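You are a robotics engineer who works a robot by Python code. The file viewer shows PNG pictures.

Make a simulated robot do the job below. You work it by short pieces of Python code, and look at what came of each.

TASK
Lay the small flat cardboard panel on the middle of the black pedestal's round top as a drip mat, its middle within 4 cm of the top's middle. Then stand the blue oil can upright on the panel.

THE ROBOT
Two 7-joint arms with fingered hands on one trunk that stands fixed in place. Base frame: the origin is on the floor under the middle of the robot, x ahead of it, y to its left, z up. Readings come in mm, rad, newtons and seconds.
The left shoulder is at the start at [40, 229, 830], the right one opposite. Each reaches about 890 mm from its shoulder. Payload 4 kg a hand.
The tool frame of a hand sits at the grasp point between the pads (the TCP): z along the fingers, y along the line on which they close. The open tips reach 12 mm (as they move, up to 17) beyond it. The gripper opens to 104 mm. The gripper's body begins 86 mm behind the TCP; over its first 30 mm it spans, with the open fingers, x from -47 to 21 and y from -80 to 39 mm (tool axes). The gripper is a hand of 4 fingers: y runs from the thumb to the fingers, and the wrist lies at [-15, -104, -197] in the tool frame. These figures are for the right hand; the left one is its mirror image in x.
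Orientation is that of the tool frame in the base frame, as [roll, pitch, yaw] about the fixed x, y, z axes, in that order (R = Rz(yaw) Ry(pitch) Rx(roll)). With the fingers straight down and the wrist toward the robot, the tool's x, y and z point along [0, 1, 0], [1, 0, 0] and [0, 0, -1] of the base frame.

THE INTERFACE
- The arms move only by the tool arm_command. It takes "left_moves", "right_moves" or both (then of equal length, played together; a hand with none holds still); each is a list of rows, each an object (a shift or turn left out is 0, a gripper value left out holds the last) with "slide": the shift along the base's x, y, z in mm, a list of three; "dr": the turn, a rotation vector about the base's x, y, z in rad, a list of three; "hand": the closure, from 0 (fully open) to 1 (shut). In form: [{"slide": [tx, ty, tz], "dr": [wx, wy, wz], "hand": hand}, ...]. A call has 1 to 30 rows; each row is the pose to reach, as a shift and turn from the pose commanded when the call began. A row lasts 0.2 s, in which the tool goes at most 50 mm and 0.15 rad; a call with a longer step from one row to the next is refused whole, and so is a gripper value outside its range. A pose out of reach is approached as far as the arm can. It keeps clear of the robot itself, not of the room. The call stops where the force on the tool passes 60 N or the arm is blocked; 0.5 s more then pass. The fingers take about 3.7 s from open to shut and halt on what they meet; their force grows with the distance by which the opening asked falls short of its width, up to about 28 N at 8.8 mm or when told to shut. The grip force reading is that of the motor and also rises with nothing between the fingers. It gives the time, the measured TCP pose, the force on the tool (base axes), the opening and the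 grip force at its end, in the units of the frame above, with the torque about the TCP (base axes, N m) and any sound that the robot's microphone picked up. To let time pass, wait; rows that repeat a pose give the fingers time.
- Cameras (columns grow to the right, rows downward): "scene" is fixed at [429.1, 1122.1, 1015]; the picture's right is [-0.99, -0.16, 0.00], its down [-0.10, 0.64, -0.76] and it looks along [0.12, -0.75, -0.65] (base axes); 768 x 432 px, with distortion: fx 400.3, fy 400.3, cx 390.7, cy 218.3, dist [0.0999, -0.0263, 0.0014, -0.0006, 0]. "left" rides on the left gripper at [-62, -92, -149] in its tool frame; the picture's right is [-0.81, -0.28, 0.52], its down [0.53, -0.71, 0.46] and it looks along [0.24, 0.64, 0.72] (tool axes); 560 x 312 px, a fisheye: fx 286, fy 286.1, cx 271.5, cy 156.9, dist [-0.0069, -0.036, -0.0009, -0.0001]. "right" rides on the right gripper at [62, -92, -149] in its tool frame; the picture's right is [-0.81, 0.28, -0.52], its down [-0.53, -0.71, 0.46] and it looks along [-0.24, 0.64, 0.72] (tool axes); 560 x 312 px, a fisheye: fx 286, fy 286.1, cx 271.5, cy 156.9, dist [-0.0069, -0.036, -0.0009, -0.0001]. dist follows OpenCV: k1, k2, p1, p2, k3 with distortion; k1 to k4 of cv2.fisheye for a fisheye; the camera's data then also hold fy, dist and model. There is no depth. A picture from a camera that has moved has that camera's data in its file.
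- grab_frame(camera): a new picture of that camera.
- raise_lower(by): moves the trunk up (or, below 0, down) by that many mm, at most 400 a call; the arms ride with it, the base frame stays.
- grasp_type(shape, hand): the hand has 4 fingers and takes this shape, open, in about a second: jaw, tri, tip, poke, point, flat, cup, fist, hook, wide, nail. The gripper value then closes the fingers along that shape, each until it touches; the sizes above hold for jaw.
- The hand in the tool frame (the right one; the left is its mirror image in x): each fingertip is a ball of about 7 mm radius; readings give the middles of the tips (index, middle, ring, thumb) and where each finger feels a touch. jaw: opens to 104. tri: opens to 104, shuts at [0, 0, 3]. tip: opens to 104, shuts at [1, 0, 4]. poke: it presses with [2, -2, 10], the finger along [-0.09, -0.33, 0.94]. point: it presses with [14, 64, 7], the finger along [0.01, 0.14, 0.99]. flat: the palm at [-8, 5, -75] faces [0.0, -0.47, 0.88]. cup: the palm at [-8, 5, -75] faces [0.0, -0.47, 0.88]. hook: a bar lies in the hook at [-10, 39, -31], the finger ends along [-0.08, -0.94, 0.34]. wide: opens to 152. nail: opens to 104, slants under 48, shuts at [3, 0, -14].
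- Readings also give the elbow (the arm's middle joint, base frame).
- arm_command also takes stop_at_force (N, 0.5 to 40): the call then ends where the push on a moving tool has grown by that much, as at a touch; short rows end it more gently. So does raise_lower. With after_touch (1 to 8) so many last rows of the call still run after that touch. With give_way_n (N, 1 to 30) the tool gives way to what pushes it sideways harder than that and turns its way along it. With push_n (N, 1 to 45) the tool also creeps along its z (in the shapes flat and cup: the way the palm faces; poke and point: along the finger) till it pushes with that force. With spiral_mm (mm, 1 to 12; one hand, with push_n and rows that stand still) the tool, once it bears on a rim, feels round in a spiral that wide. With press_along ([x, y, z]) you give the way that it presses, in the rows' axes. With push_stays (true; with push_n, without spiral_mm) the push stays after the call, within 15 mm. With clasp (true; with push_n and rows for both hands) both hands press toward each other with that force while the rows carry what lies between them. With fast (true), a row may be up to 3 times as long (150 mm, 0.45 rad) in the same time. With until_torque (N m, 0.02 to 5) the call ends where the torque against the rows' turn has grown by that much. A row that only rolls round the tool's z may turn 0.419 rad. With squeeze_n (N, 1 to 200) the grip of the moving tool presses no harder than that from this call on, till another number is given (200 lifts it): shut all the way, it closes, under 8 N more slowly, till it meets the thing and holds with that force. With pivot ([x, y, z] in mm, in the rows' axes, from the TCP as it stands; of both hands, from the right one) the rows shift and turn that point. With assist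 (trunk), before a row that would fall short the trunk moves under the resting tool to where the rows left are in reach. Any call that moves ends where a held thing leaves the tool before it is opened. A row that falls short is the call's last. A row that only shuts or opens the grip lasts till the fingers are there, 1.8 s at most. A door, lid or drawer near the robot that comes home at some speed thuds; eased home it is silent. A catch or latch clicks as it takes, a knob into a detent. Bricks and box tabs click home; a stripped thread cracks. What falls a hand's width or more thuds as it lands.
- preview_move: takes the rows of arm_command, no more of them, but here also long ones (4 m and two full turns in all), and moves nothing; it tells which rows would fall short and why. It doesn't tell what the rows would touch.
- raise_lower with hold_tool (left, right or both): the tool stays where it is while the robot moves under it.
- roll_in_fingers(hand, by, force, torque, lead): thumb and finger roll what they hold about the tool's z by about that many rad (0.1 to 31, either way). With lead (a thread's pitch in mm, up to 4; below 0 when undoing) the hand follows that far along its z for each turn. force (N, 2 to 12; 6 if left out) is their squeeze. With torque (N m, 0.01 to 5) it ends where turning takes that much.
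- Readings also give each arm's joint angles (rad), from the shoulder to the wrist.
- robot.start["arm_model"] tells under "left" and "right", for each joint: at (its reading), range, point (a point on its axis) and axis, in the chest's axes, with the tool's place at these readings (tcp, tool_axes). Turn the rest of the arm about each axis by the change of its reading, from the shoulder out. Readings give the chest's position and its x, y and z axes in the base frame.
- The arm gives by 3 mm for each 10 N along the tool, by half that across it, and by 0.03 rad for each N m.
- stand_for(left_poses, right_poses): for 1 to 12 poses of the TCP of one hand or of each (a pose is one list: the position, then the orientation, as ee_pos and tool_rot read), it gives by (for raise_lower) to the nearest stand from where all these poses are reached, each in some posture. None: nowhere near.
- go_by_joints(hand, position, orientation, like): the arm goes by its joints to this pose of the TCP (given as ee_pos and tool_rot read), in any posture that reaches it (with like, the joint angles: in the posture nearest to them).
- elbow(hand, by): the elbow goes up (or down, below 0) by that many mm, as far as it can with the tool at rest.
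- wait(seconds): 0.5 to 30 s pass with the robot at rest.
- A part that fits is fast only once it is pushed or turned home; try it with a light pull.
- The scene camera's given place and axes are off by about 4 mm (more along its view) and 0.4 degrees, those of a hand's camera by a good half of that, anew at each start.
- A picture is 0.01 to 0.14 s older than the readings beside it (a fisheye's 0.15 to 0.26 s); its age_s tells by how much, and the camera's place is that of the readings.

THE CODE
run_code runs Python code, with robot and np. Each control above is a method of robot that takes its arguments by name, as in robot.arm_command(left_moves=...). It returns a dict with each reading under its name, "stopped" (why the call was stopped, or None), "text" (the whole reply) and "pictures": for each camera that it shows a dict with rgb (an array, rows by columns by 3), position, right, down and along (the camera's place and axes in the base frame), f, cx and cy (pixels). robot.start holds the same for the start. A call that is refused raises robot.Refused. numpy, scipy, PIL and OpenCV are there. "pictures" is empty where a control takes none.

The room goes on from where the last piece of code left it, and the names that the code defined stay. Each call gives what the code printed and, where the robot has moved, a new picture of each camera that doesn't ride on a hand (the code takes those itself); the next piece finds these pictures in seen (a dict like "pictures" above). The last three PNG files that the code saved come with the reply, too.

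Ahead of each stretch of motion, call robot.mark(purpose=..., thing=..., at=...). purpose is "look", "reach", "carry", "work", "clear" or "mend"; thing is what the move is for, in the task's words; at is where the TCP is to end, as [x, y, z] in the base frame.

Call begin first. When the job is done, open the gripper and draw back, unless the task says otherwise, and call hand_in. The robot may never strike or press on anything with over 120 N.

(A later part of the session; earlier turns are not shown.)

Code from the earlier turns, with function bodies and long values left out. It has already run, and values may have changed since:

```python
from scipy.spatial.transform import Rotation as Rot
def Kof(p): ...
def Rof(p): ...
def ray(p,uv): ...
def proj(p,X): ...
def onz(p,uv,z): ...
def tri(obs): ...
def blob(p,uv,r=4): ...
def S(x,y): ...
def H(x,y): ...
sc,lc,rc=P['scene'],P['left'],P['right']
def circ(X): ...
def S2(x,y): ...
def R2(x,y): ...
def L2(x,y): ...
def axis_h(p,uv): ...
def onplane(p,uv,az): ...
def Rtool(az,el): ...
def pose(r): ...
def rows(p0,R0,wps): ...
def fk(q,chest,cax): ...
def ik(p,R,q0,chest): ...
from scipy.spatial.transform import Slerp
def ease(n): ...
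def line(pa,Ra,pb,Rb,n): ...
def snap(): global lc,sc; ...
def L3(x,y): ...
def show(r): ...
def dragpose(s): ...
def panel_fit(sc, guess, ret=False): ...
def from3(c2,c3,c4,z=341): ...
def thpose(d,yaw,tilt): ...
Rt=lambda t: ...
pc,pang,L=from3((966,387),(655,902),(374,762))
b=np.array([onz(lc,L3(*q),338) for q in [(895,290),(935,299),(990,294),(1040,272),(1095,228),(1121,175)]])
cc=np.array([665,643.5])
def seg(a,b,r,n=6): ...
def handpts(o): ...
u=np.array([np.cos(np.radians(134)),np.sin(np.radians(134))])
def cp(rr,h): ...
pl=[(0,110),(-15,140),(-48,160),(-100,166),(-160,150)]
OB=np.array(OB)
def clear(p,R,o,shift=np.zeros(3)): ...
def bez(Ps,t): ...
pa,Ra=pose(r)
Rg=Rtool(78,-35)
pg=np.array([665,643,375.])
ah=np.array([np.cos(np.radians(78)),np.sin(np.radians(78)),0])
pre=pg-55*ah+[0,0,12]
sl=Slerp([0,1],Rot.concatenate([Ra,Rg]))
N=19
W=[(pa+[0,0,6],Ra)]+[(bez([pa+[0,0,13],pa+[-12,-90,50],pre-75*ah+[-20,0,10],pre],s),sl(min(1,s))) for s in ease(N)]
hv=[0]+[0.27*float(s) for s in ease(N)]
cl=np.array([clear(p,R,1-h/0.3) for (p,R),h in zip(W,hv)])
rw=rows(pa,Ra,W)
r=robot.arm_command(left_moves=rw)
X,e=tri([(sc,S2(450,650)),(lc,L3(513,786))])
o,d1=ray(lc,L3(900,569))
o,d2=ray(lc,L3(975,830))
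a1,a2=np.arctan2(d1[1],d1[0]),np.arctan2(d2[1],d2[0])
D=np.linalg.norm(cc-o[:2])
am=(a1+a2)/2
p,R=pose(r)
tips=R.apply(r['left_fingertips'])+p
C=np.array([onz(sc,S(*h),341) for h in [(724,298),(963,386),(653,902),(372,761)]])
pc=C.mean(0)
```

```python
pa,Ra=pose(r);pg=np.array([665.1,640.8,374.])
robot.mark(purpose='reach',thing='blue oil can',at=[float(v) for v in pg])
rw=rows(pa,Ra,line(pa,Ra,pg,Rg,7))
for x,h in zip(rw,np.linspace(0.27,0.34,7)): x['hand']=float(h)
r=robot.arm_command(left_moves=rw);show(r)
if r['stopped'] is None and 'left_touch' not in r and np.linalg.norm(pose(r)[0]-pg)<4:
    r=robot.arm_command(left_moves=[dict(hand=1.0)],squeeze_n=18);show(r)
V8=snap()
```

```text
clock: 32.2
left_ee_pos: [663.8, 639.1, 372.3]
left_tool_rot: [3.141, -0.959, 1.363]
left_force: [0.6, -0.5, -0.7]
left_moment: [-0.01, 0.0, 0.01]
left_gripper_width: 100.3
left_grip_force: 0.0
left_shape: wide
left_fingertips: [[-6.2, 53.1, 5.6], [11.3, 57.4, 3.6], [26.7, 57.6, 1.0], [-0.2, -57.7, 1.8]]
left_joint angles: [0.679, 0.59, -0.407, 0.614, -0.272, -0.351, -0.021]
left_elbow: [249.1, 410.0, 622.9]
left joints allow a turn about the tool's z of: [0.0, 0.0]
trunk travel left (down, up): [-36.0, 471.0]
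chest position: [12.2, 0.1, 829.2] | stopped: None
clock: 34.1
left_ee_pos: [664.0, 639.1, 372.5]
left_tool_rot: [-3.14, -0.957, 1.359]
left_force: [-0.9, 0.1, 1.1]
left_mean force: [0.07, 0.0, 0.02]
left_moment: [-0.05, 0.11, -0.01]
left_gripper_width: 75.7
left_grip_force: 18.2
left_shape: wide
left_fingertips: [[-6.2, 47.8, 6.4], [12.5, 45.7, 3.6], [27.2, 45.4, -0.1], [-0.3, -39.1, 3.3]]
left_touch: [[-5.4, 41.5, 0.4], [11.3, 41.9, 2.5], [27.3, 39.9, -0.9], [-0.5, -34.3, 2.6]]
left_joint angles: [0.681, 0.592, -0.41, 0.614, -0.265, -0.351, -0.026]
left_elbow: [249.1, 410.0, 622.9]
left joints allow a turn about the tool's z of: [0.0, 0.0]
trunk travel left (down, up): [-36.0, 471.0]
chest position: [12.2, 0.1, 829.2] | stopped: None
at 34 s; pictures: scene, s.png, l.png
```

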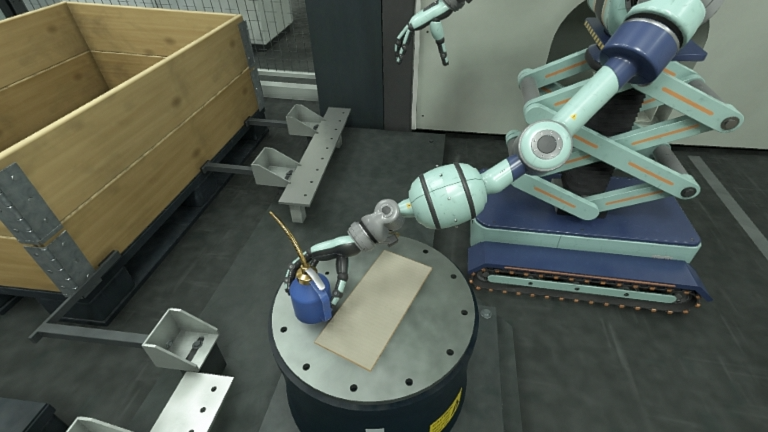

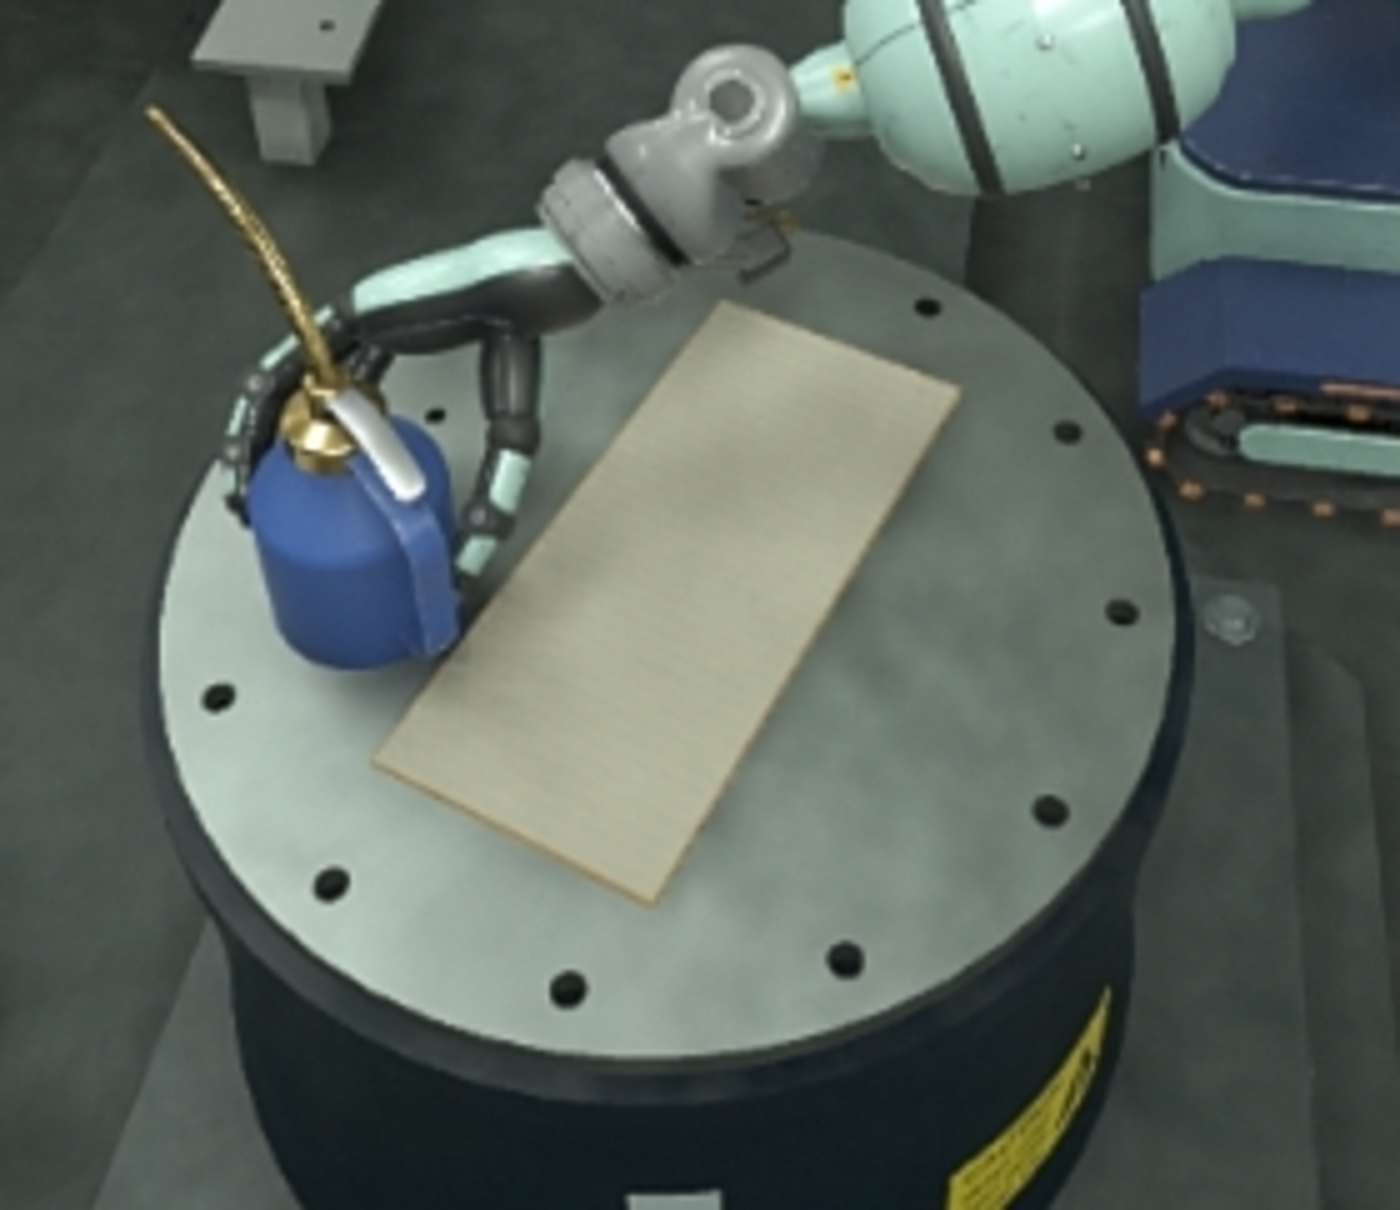

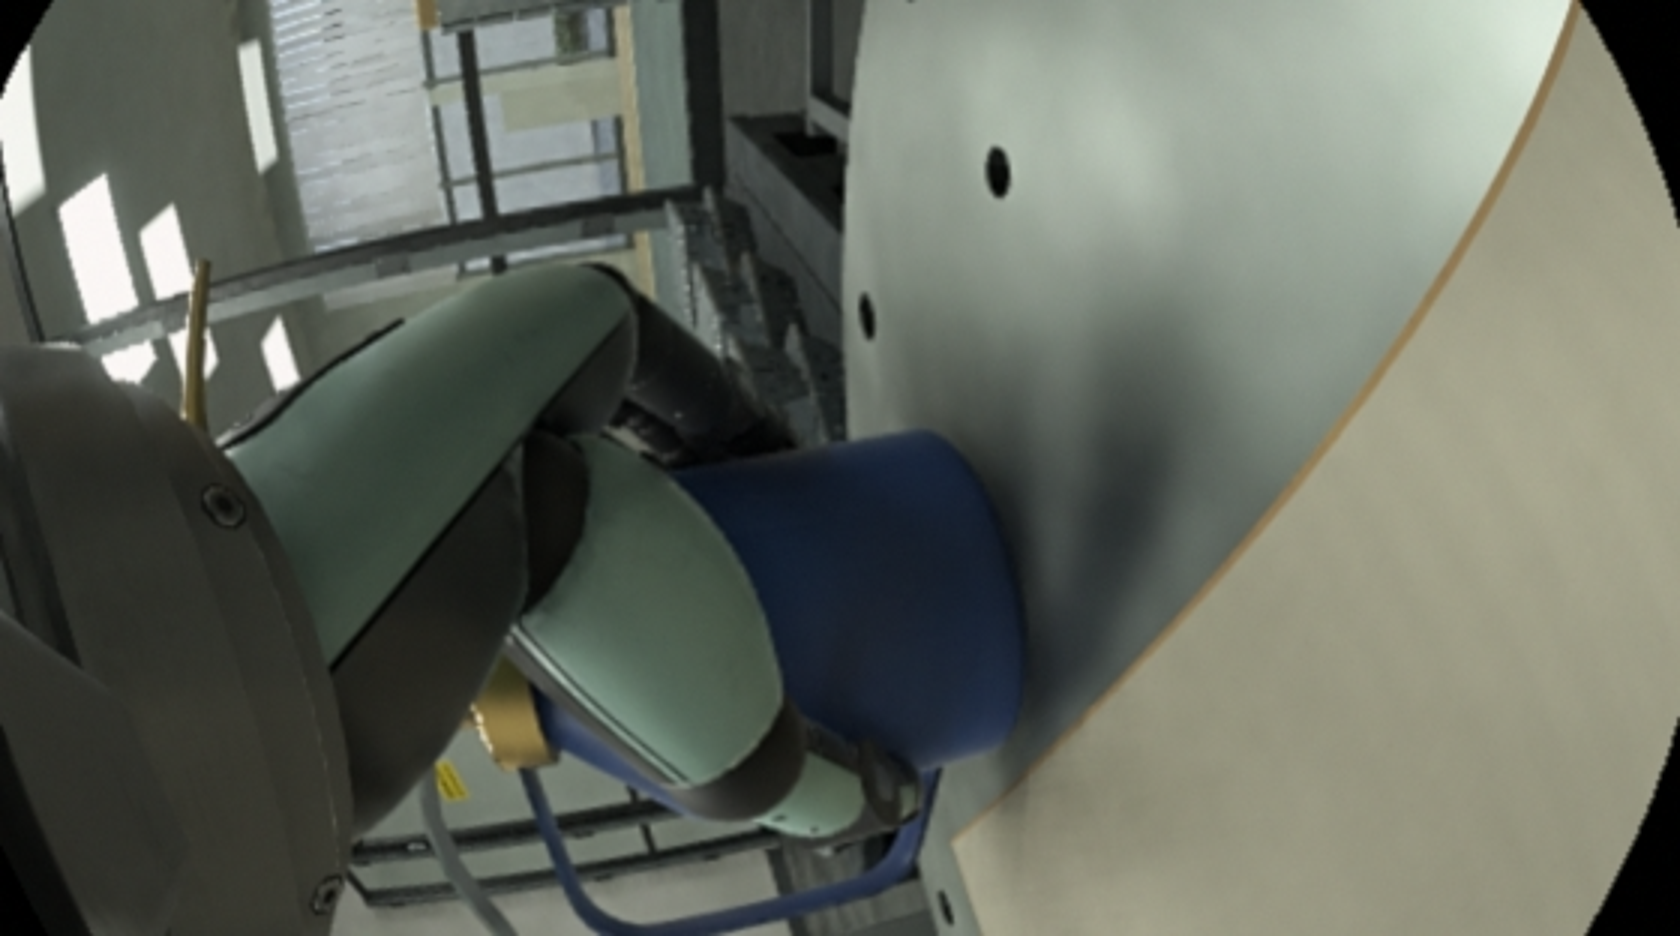

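```python
pa,Ra=pose(r);pe=np.array([536.5,603.5,387.])
W=[(bez([pa,pa+[0,0,45],pa+[-15,-4,40],pe+[0,0,30],pe],s),Ra) for s in ease(14)]
print(np.array([w[0] for w in W]))
robot.mark(purpose='carry',thing='blue oil can',at=[536.5,603.5,376])
r=robot.arm_command(left_moves=rows(pa,Ra,W));show(r)
V9=snap()
```

```text
[[664.  639.1 374.7]
 [663.7 639.  380.7]
 [662.5 638.7 388.9]
 [659.  637.7 397.2]
 [651.2 635.6 404.1]
 [637.7 631.8 408.8]
 [618.5 626.5 410.8]
 [595.8 620.1 410.3]
 [573.4 613.9 407.7]
 [555.2 608.7 403.3]
 [543.5 605.5 397.8]
 [538.1 603.9 392.5]
 [536.6 603.5 388.5]
 [536.5 603.5 387. ]]
clock: 37.3
left_ee_pos: [537.4, 603.5, 387.8]
left_tool_rot: [3.14, -0.957, 1.364]
left_force: [-1.1, -0.7, -2.8]
left_moment: [-0.01, 0.0, 0.0]
left_gripper_width: 74.4
left_grip_force: 17.8
left_shape: wide
left_fingertips: [[-6.2, 47.1, 6.1], [10.4, 45.8, 4.7], [26.7, 44.1, -0.3], [-0.3, -39.7, 3.3]]
left_touch: [[-6.3, 40.6, 0.5], [8.4, 40.9, 3.8], [27.9, 38.7, -0.8], [0.2, -35.1, 3.0]]
left_joint angles: [0.087, 0.843, -0.269, 1.452, -0.222, -0.716, 0.154]
left_elbow: [90.0, 482.0, 600.4]
left joints allow a turn about the tool's z of: [2.269, -2.094]
trunk travel left (down, up): [-36.0, 471.0]
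chest position: [12.3, 0.4, 829.5] | stopped: None
at 37 s; pictures: scene, s.png, l.png
```

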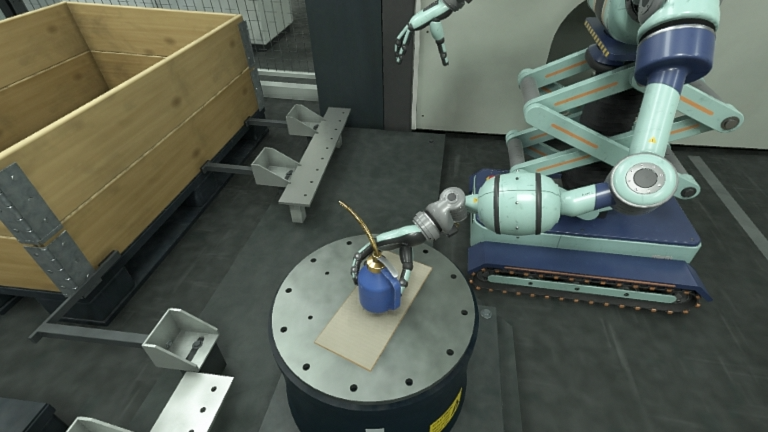

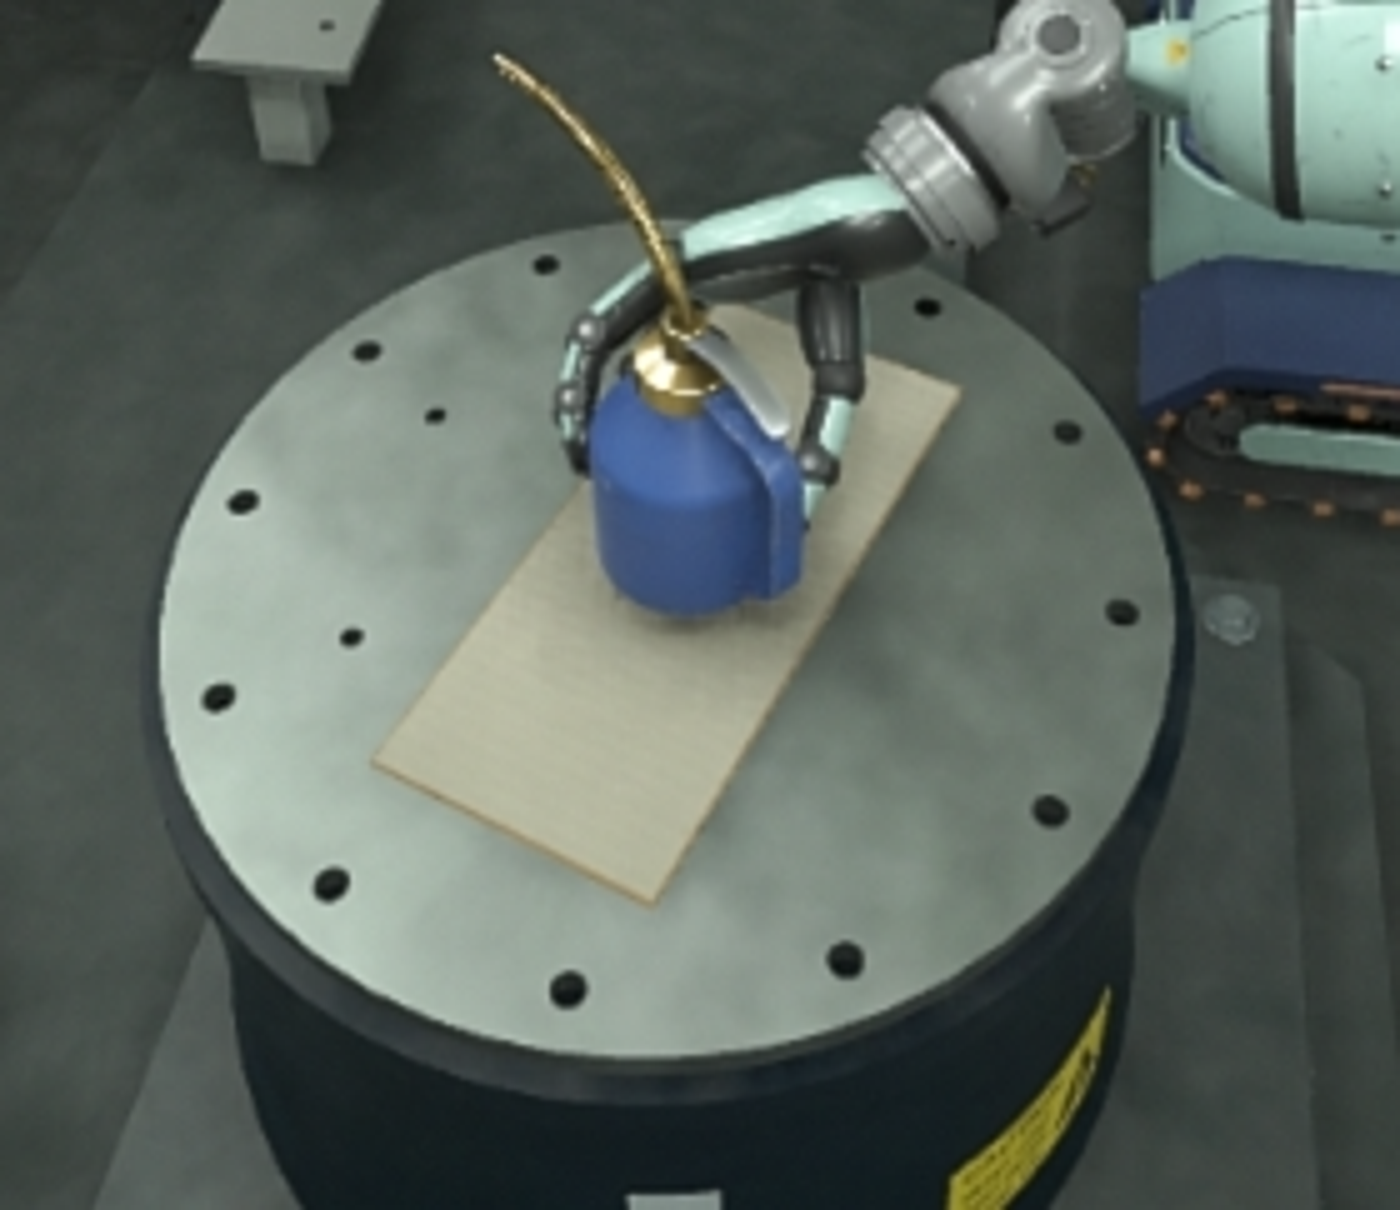

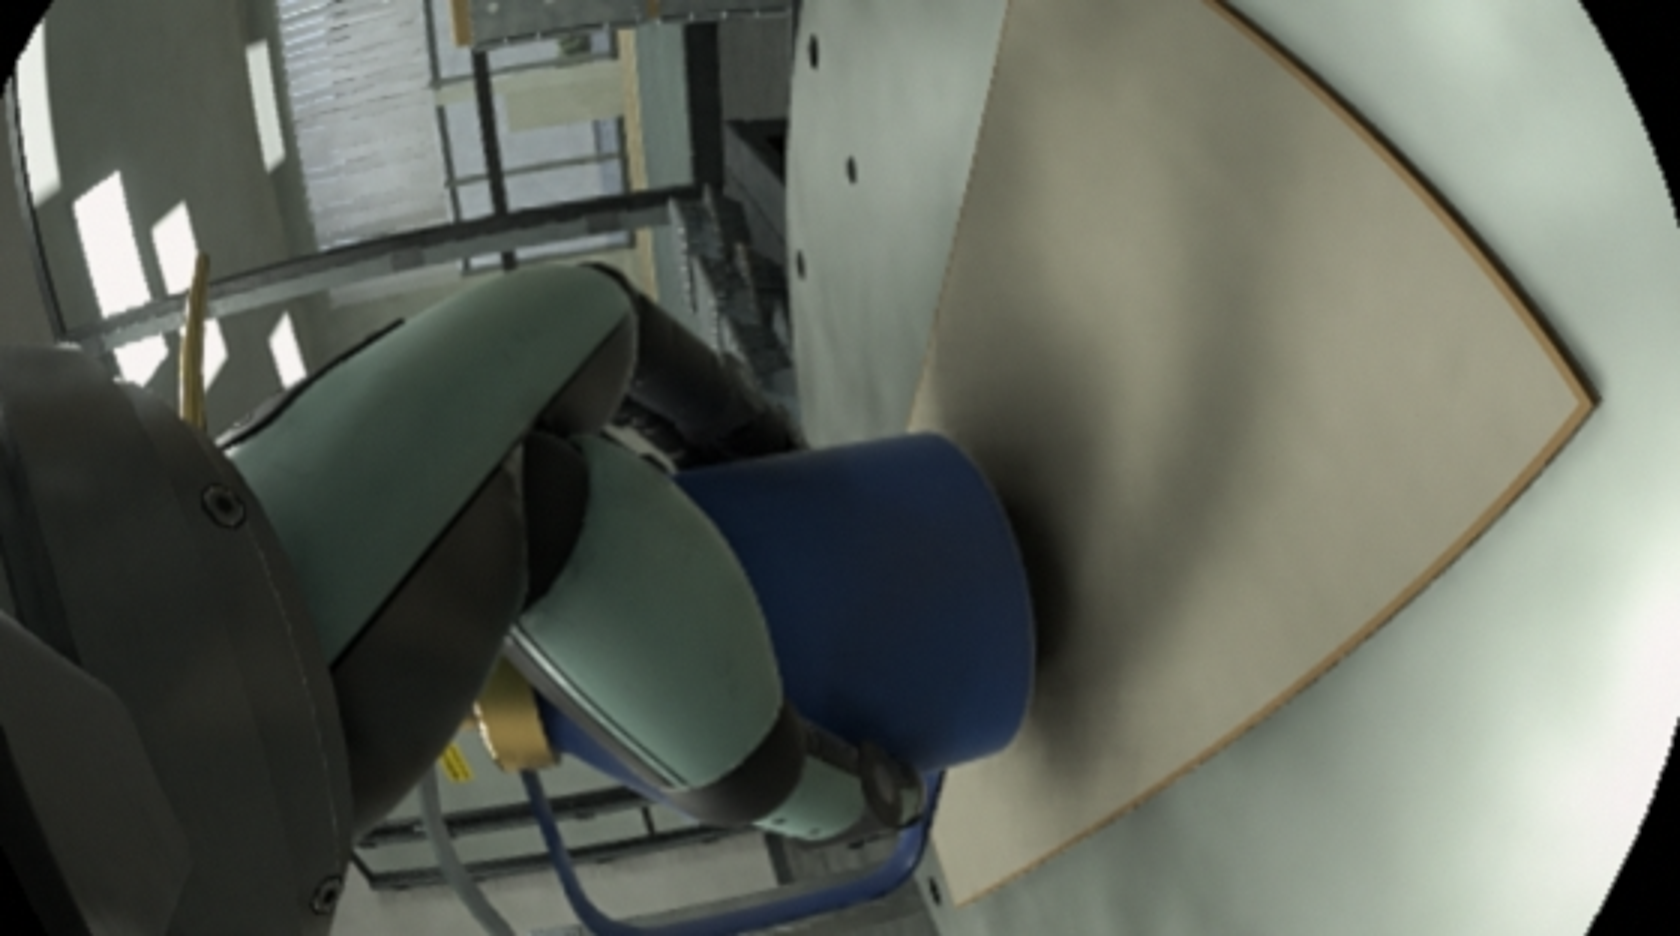

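```python
r=robot.arm_command(left_moves=[dict(slide=[0,0,-z]) for z in [3,6,8,9.5,11,12.5,14,15.5,17]],stop_at_force=4);show(r)
V10=snap()
```

```text
clock: 39.5
left_ee_pos: [536.9, 603.2, 376.8]
left_tool_rot: [3.14, -0.957, 1.364]
left_force: [0.6, 0.3, -1.9]
left_moment: [0.03, -0.01, -0.03]
left_gripper_width: 74.5
left_grip_force: 18.5
left_shape: wide
left_fingertips: [[-5.2, 47.0, 5.9], [10.6, 46.3, 3.6], [27.3, 45.0, 1.2], [0.6, -39.8, 2.6]]
left_touch: [[-5.2, 40.7, 1.3], [10.2, 42.0, 3.3], [27.5, 39.9, 0.4], [-0.4, -35.2, 3.2]]
left_joint angles: [0.091, 0.82, -0.269, 1.419, -0.25, -0.691, 0.162]
left_elbow: [89.4, 473.5, 591.6]
left joints allow a turn about the tool's z of: [2.269, -2.094]
trunk travel left (down, up): [-36.0, 471.0]
chest position: [12.1, 0.3, 829.5]
stopped in row 8 (left hand): the force on the tool changed by as much as was asked; the commanded pose now lies on the row's line, as far along as the tool got | stopped: stopped in row 8 (left hand): the force on the tool changed by as much as was asked; the commanded pose now lies on the row's line, as far along as the tool got
at 39 s; pictures: scene, s.png, l.png
```

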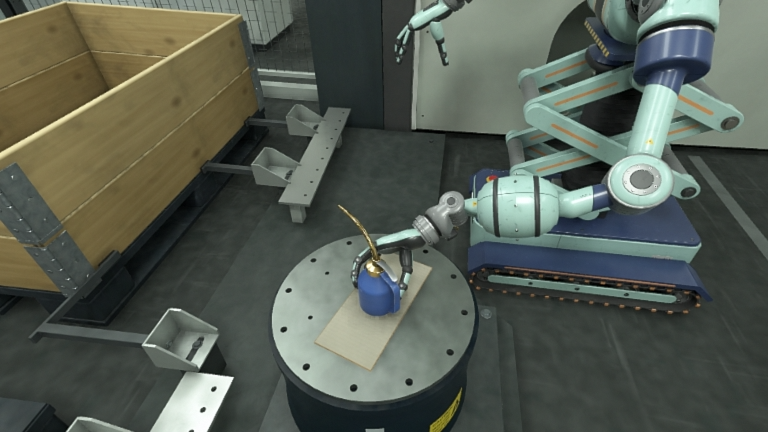

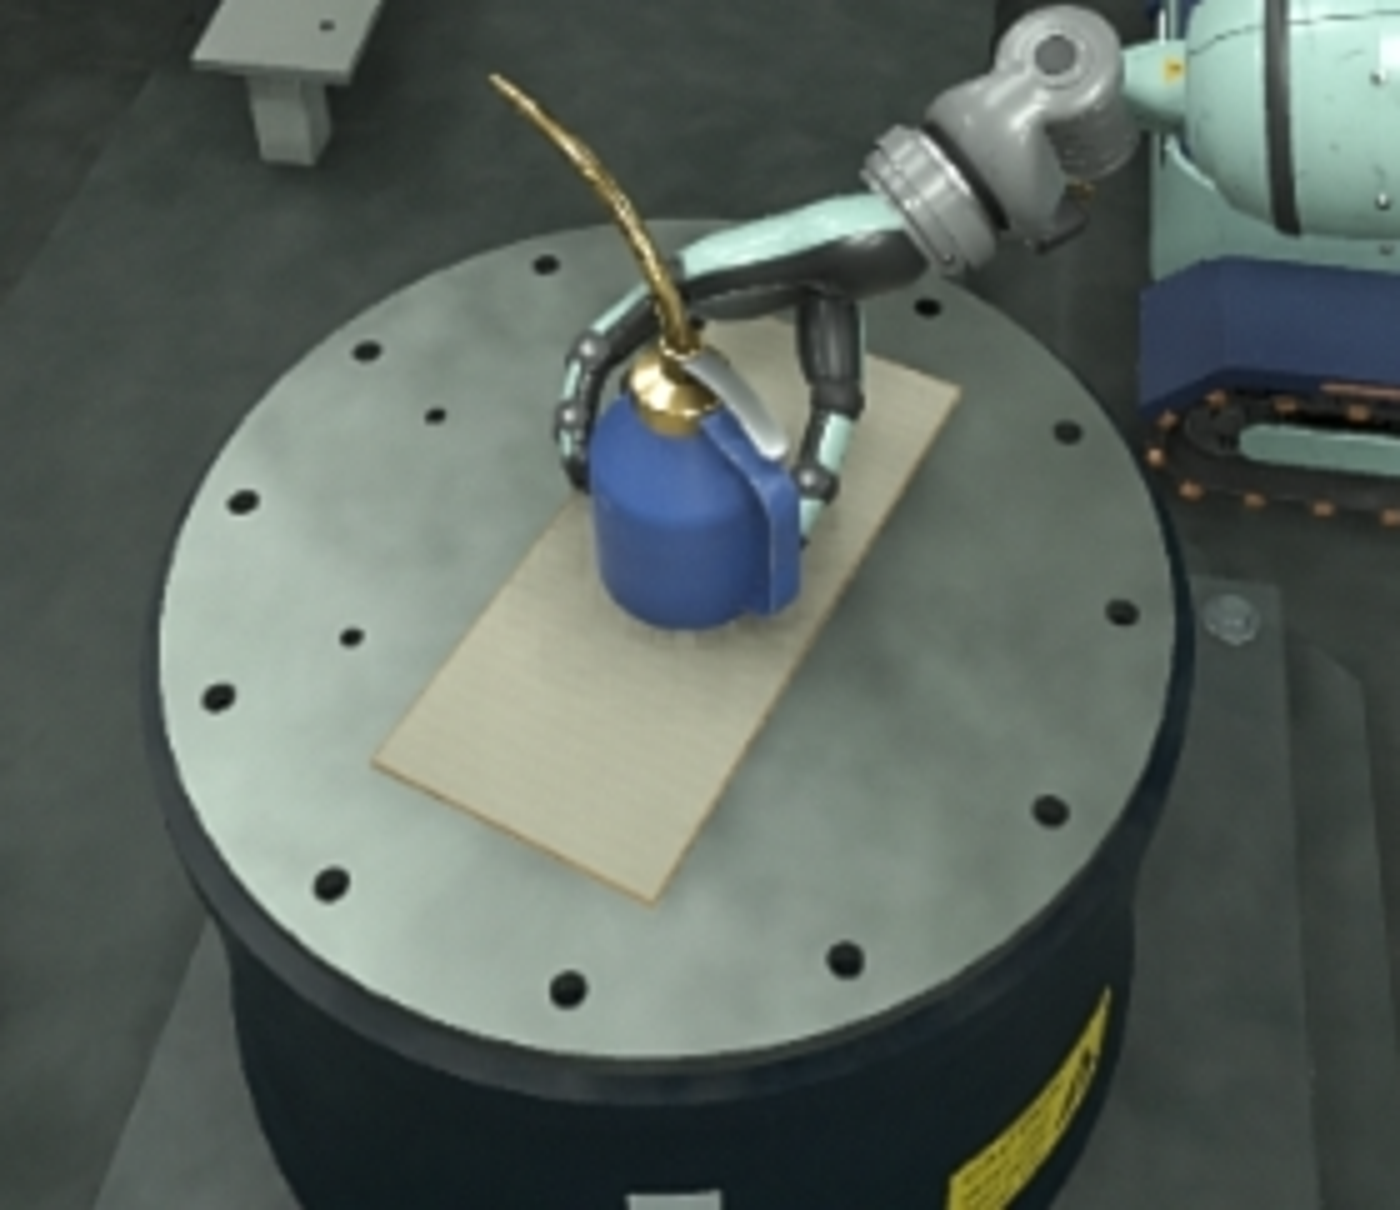

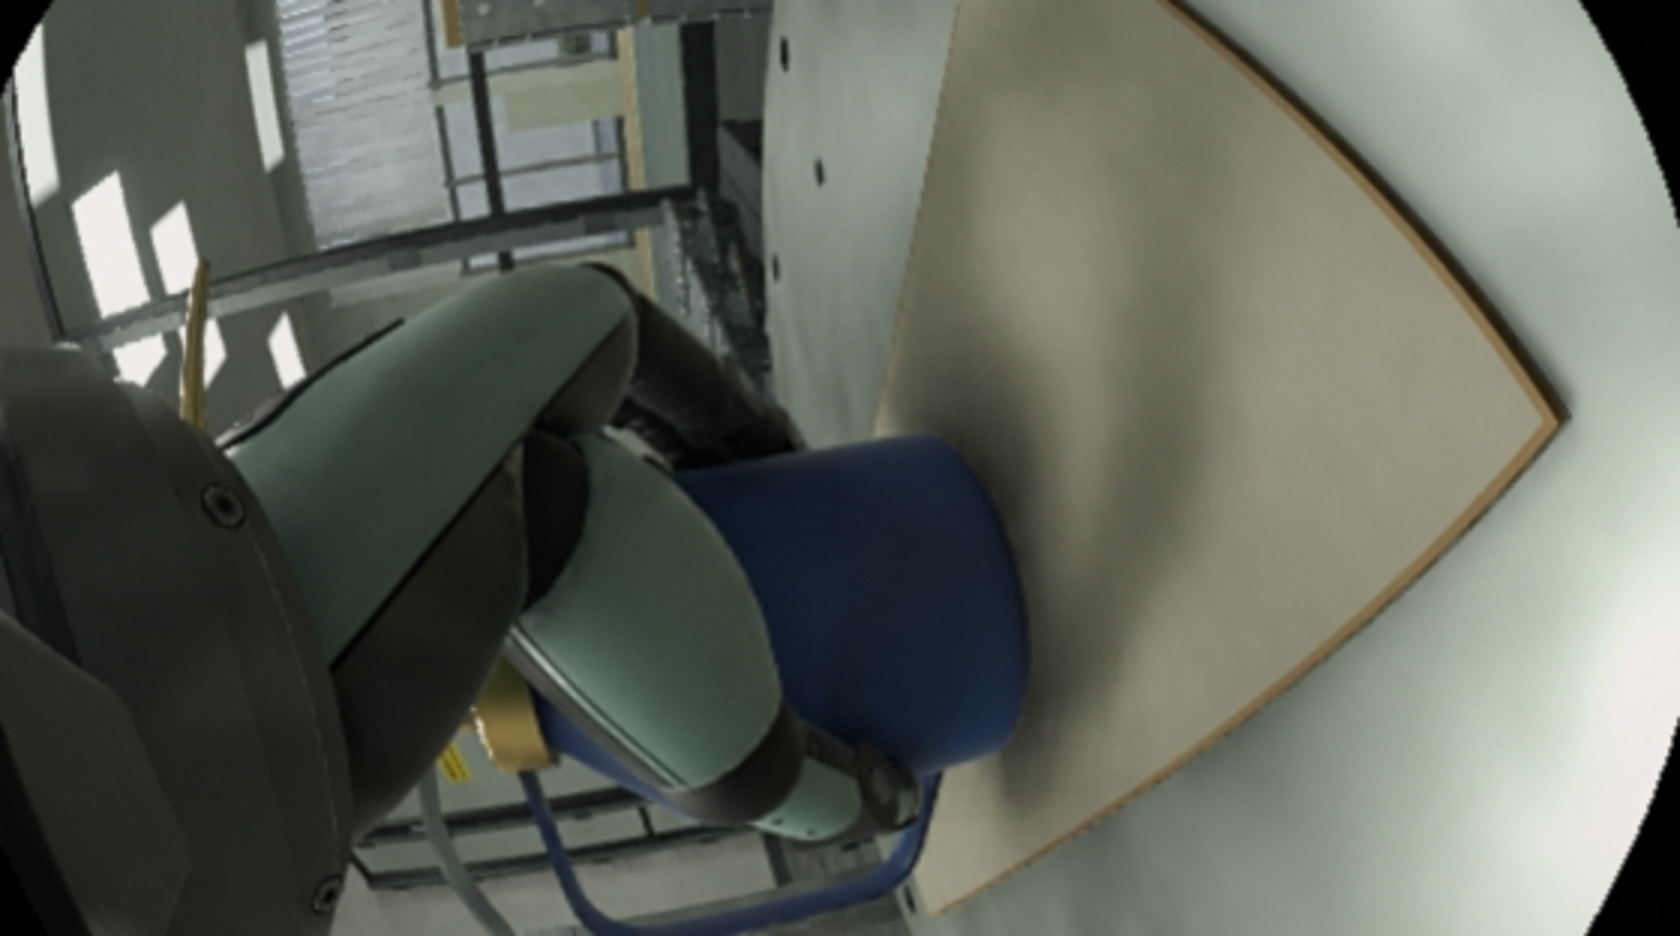

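```python
pa,Ra=pose(r);pe=np.array([450,470,490.]);sh=np.array([540-665,606-643.5,4])
W=[(bez([pa,pa-70*ah+[0,0,5],pa-125*ah+[-10,0,30],pe],s),Ra) for s in ease(12)]
hv=[float(0.28*(1-s)) for s in np.linspace(0,1,12)]
cl=np.array([clear(p,R,1-h/0.3,sh) for (p,R),h in zip(W,hv)]);print(cl)
pv=robot.preview_move(left_moves=rows(pa,Ra,W))['text'];print(pv)
assert cl.min()>3 and pv.startswith('every')
robot.mark(purpose='clear',thing='blue oil can',at=[float(v) for v in pe])
r=robot.arm_command(left_moves=[dict(hand=0.28)]);show(r)
assert r['left_gripper_width']>95
rw=rows(pa,Ra,W)
for x,h in zip(rw,hv): x['hand']=h
r=robot.arm_command(left_moves=rw);show(r)
V11=snap()
```

```text
[[ 20.2  11.1  20.1]
 [ 29.4  13.   22. ]
 [ 34.3  17.   25.1]
 [ 42.6  26.1  30.5]
 [ 55.6  40.2  38.9]
 [ 65.9  57.9  51.3]
 [ 67.5  77.1  67.6]
 [ 69.8  96.6  86.8]
 [ 76.8 115.2 106.8]
 [ 85.3 130.2 124.6]
 [ 92.  140.9 137.2]
 [ 94.6 145.5 142.2]]
every row is in reach
left fingertips at the last pose, as now bent (base frame): [[497.0, 464.0, 482.0], [497.0, 471.0, 497.0], [498.0, 479.0, 512.0], [412.0, 483.0, 489.0]]
clock: 41.9
left_ee_pos: [537.0, 603.1, 376.8]
left_tool_rot: [3.137, -0.957, 1.368]
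left_force: [0.6, 0.5, -0.5]
left_mean force: [0.03, -0.13, -0.35]
left_moment: [-0.02, 0.03, 0.0]
left_gripper_width: 110.8
left_grip_force: 0.0
left_shape: wide
left_fingertips: [[-5.8, 62.4, 0.6], [10.8, 62.3, 2.4], [27.9, 62.1, -1.1], [0.3, -62.2, 0.4]]
left_joint angles: [0.093, 0.82, -0.269, 1.419, -0.251, -0.691, 0.164]
left_elbow: [89.4, 473.5, 591.6]
left joints allow a turn about the tool's z of: [2.269, -2.094]
trunk travel left (down, up): [-36.0, 471.0]
chest position: [12.0, 0.1, 829.5] | stopped: None
clock: 44.7
left_ee_pos: [450.4, 471.5, 490.2]
left_tool_rot: [3.137, -0.957, 1.366]
left_force: [0.1, -0.5, 0.1]
left_moment: [-0.01, 0.03, -0.03]
left_gripper_width: 151.3
left_grip_force: 0.1
left_shape: wide
left_fingertips: [[-6.3, 81.7, -13.0], [11.8, 83.2, -13.6], [27.6, 83.0, -17.5], [0.4, -82.4, -15.1]]
left_joint angles: [-0.185, 0.883, -0.159, 2.178, -0.227, -1.265, 0.122]
left_elbow: [29.4, 493.5, 607.2]
left joints allow a turn about the tool's z of: [3.84, -2.618]
trunk travel left (down, up): [-36.0, 471.0]
chest position: [10.9, 0.1, 830.9] | stopped: None
at 45 s; pictures: scene, s.png, l.png
```

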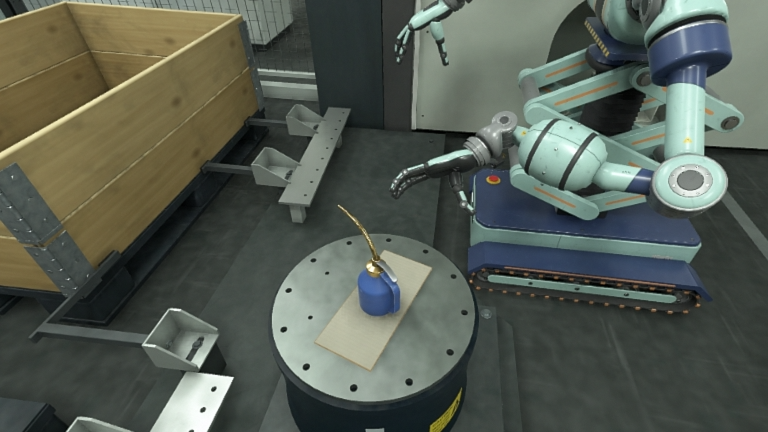

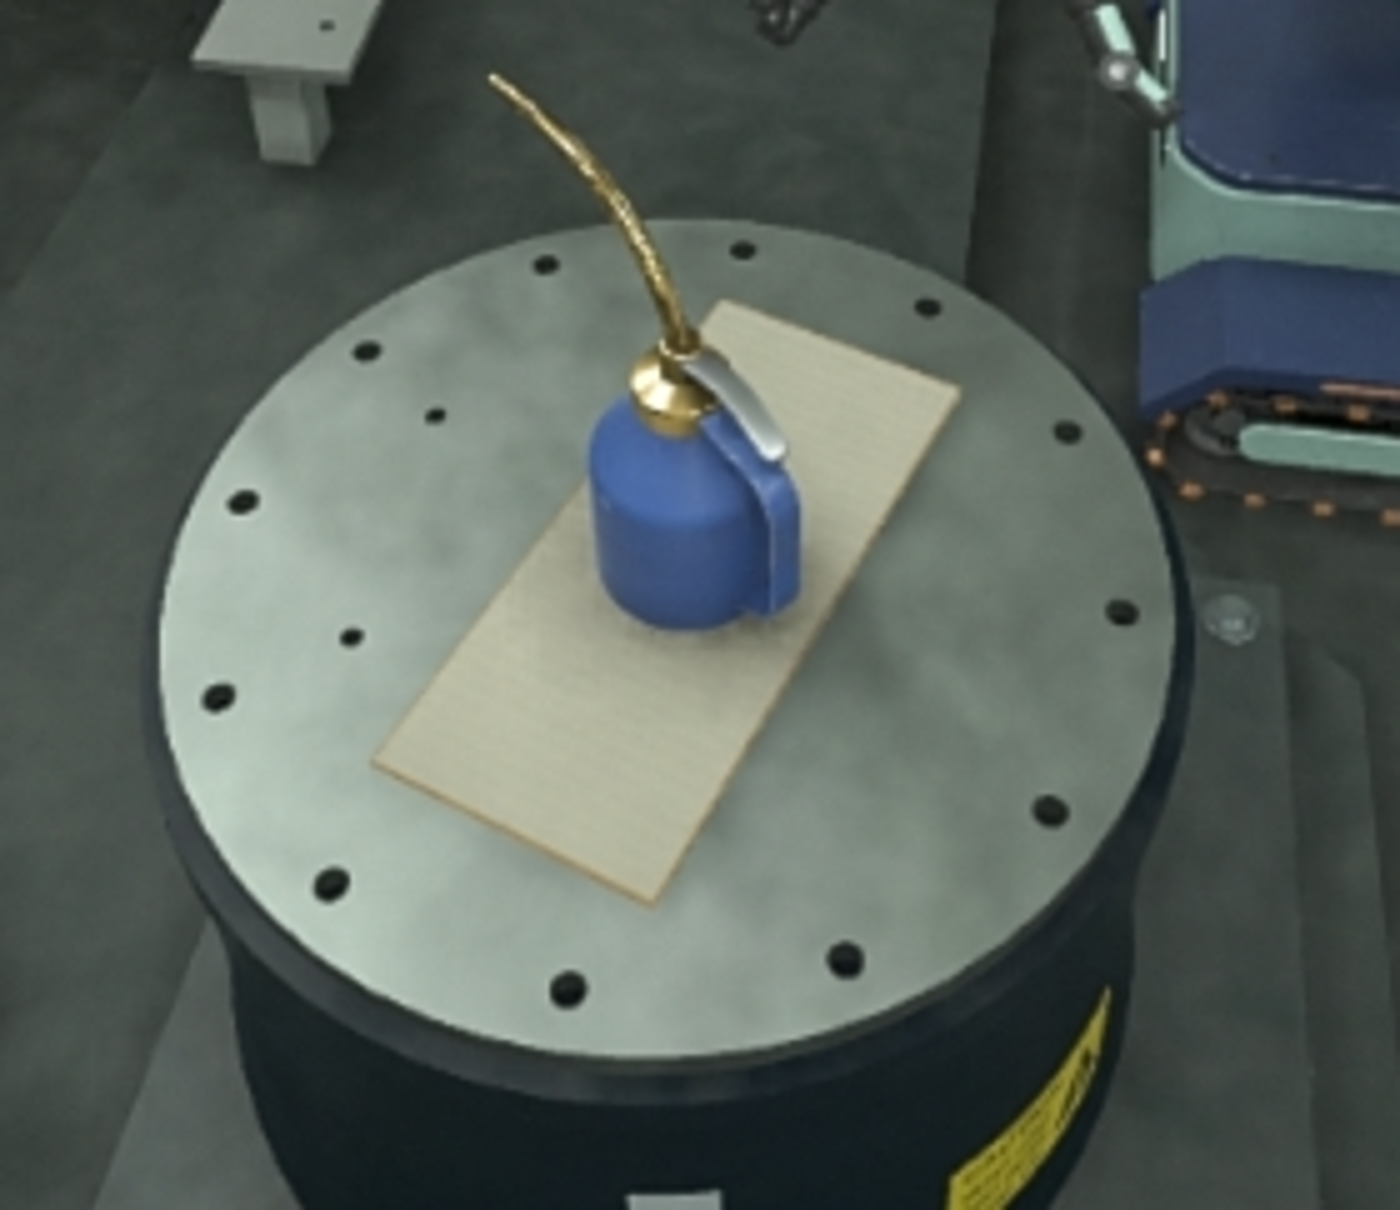

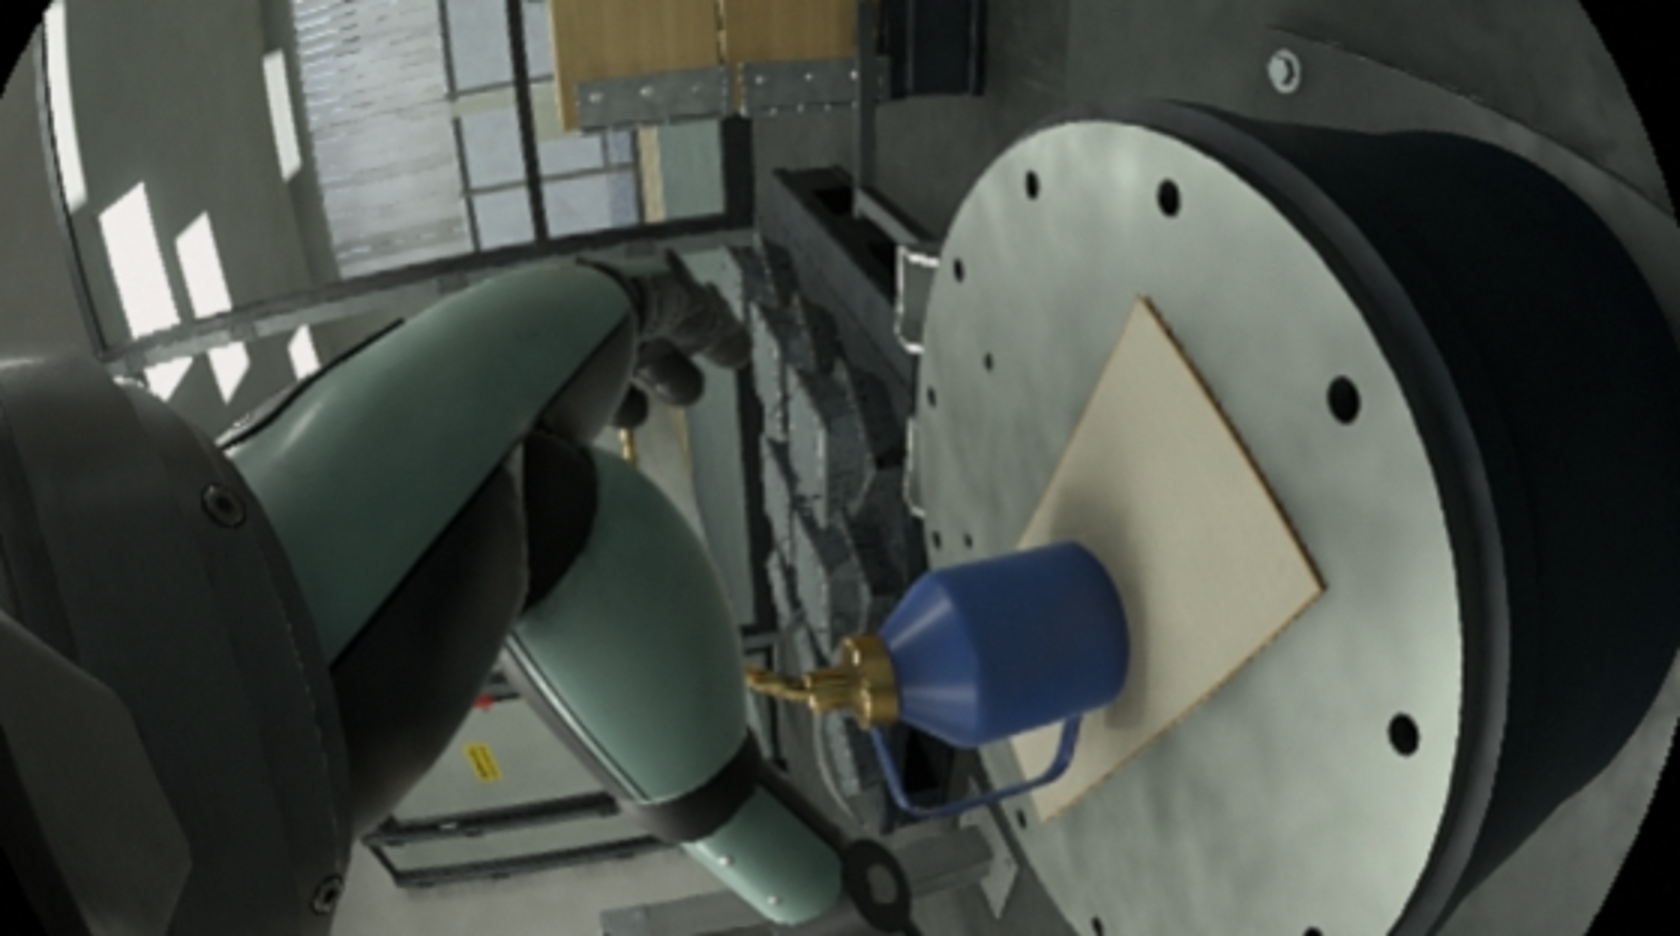

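```python
C=np.array([onz(sc,S(*h),341) for h in [(724,298),(963,386),(653,902),(372,761)]]);pc=C.mean(0)
print('panel off the middle',np.linalg.norm(pc[:2]-[548.1,604.8]))
b=np.array([onz(sc,S(*q),341) for q in [(603,585),(622,611),(650,625),(685,630),(718,625),(745,612)]]);print('can base',circ(b)[0],'panel',pc)
print('spout base',tri([(sc,S(680,347)),(lc,L3(808,692))]))
```

```text
panel off the middle 10.344445217696672
can base [541.  606.8  37.4] panel [537.9 606.5 341. ]
spout base (array([542.3, 607.5, 468.7]), [2.6, 2.6])
at 45 s; pictures: none, as the robot has not moved
```

Request:
hand_in()

```text
Handed in.
```

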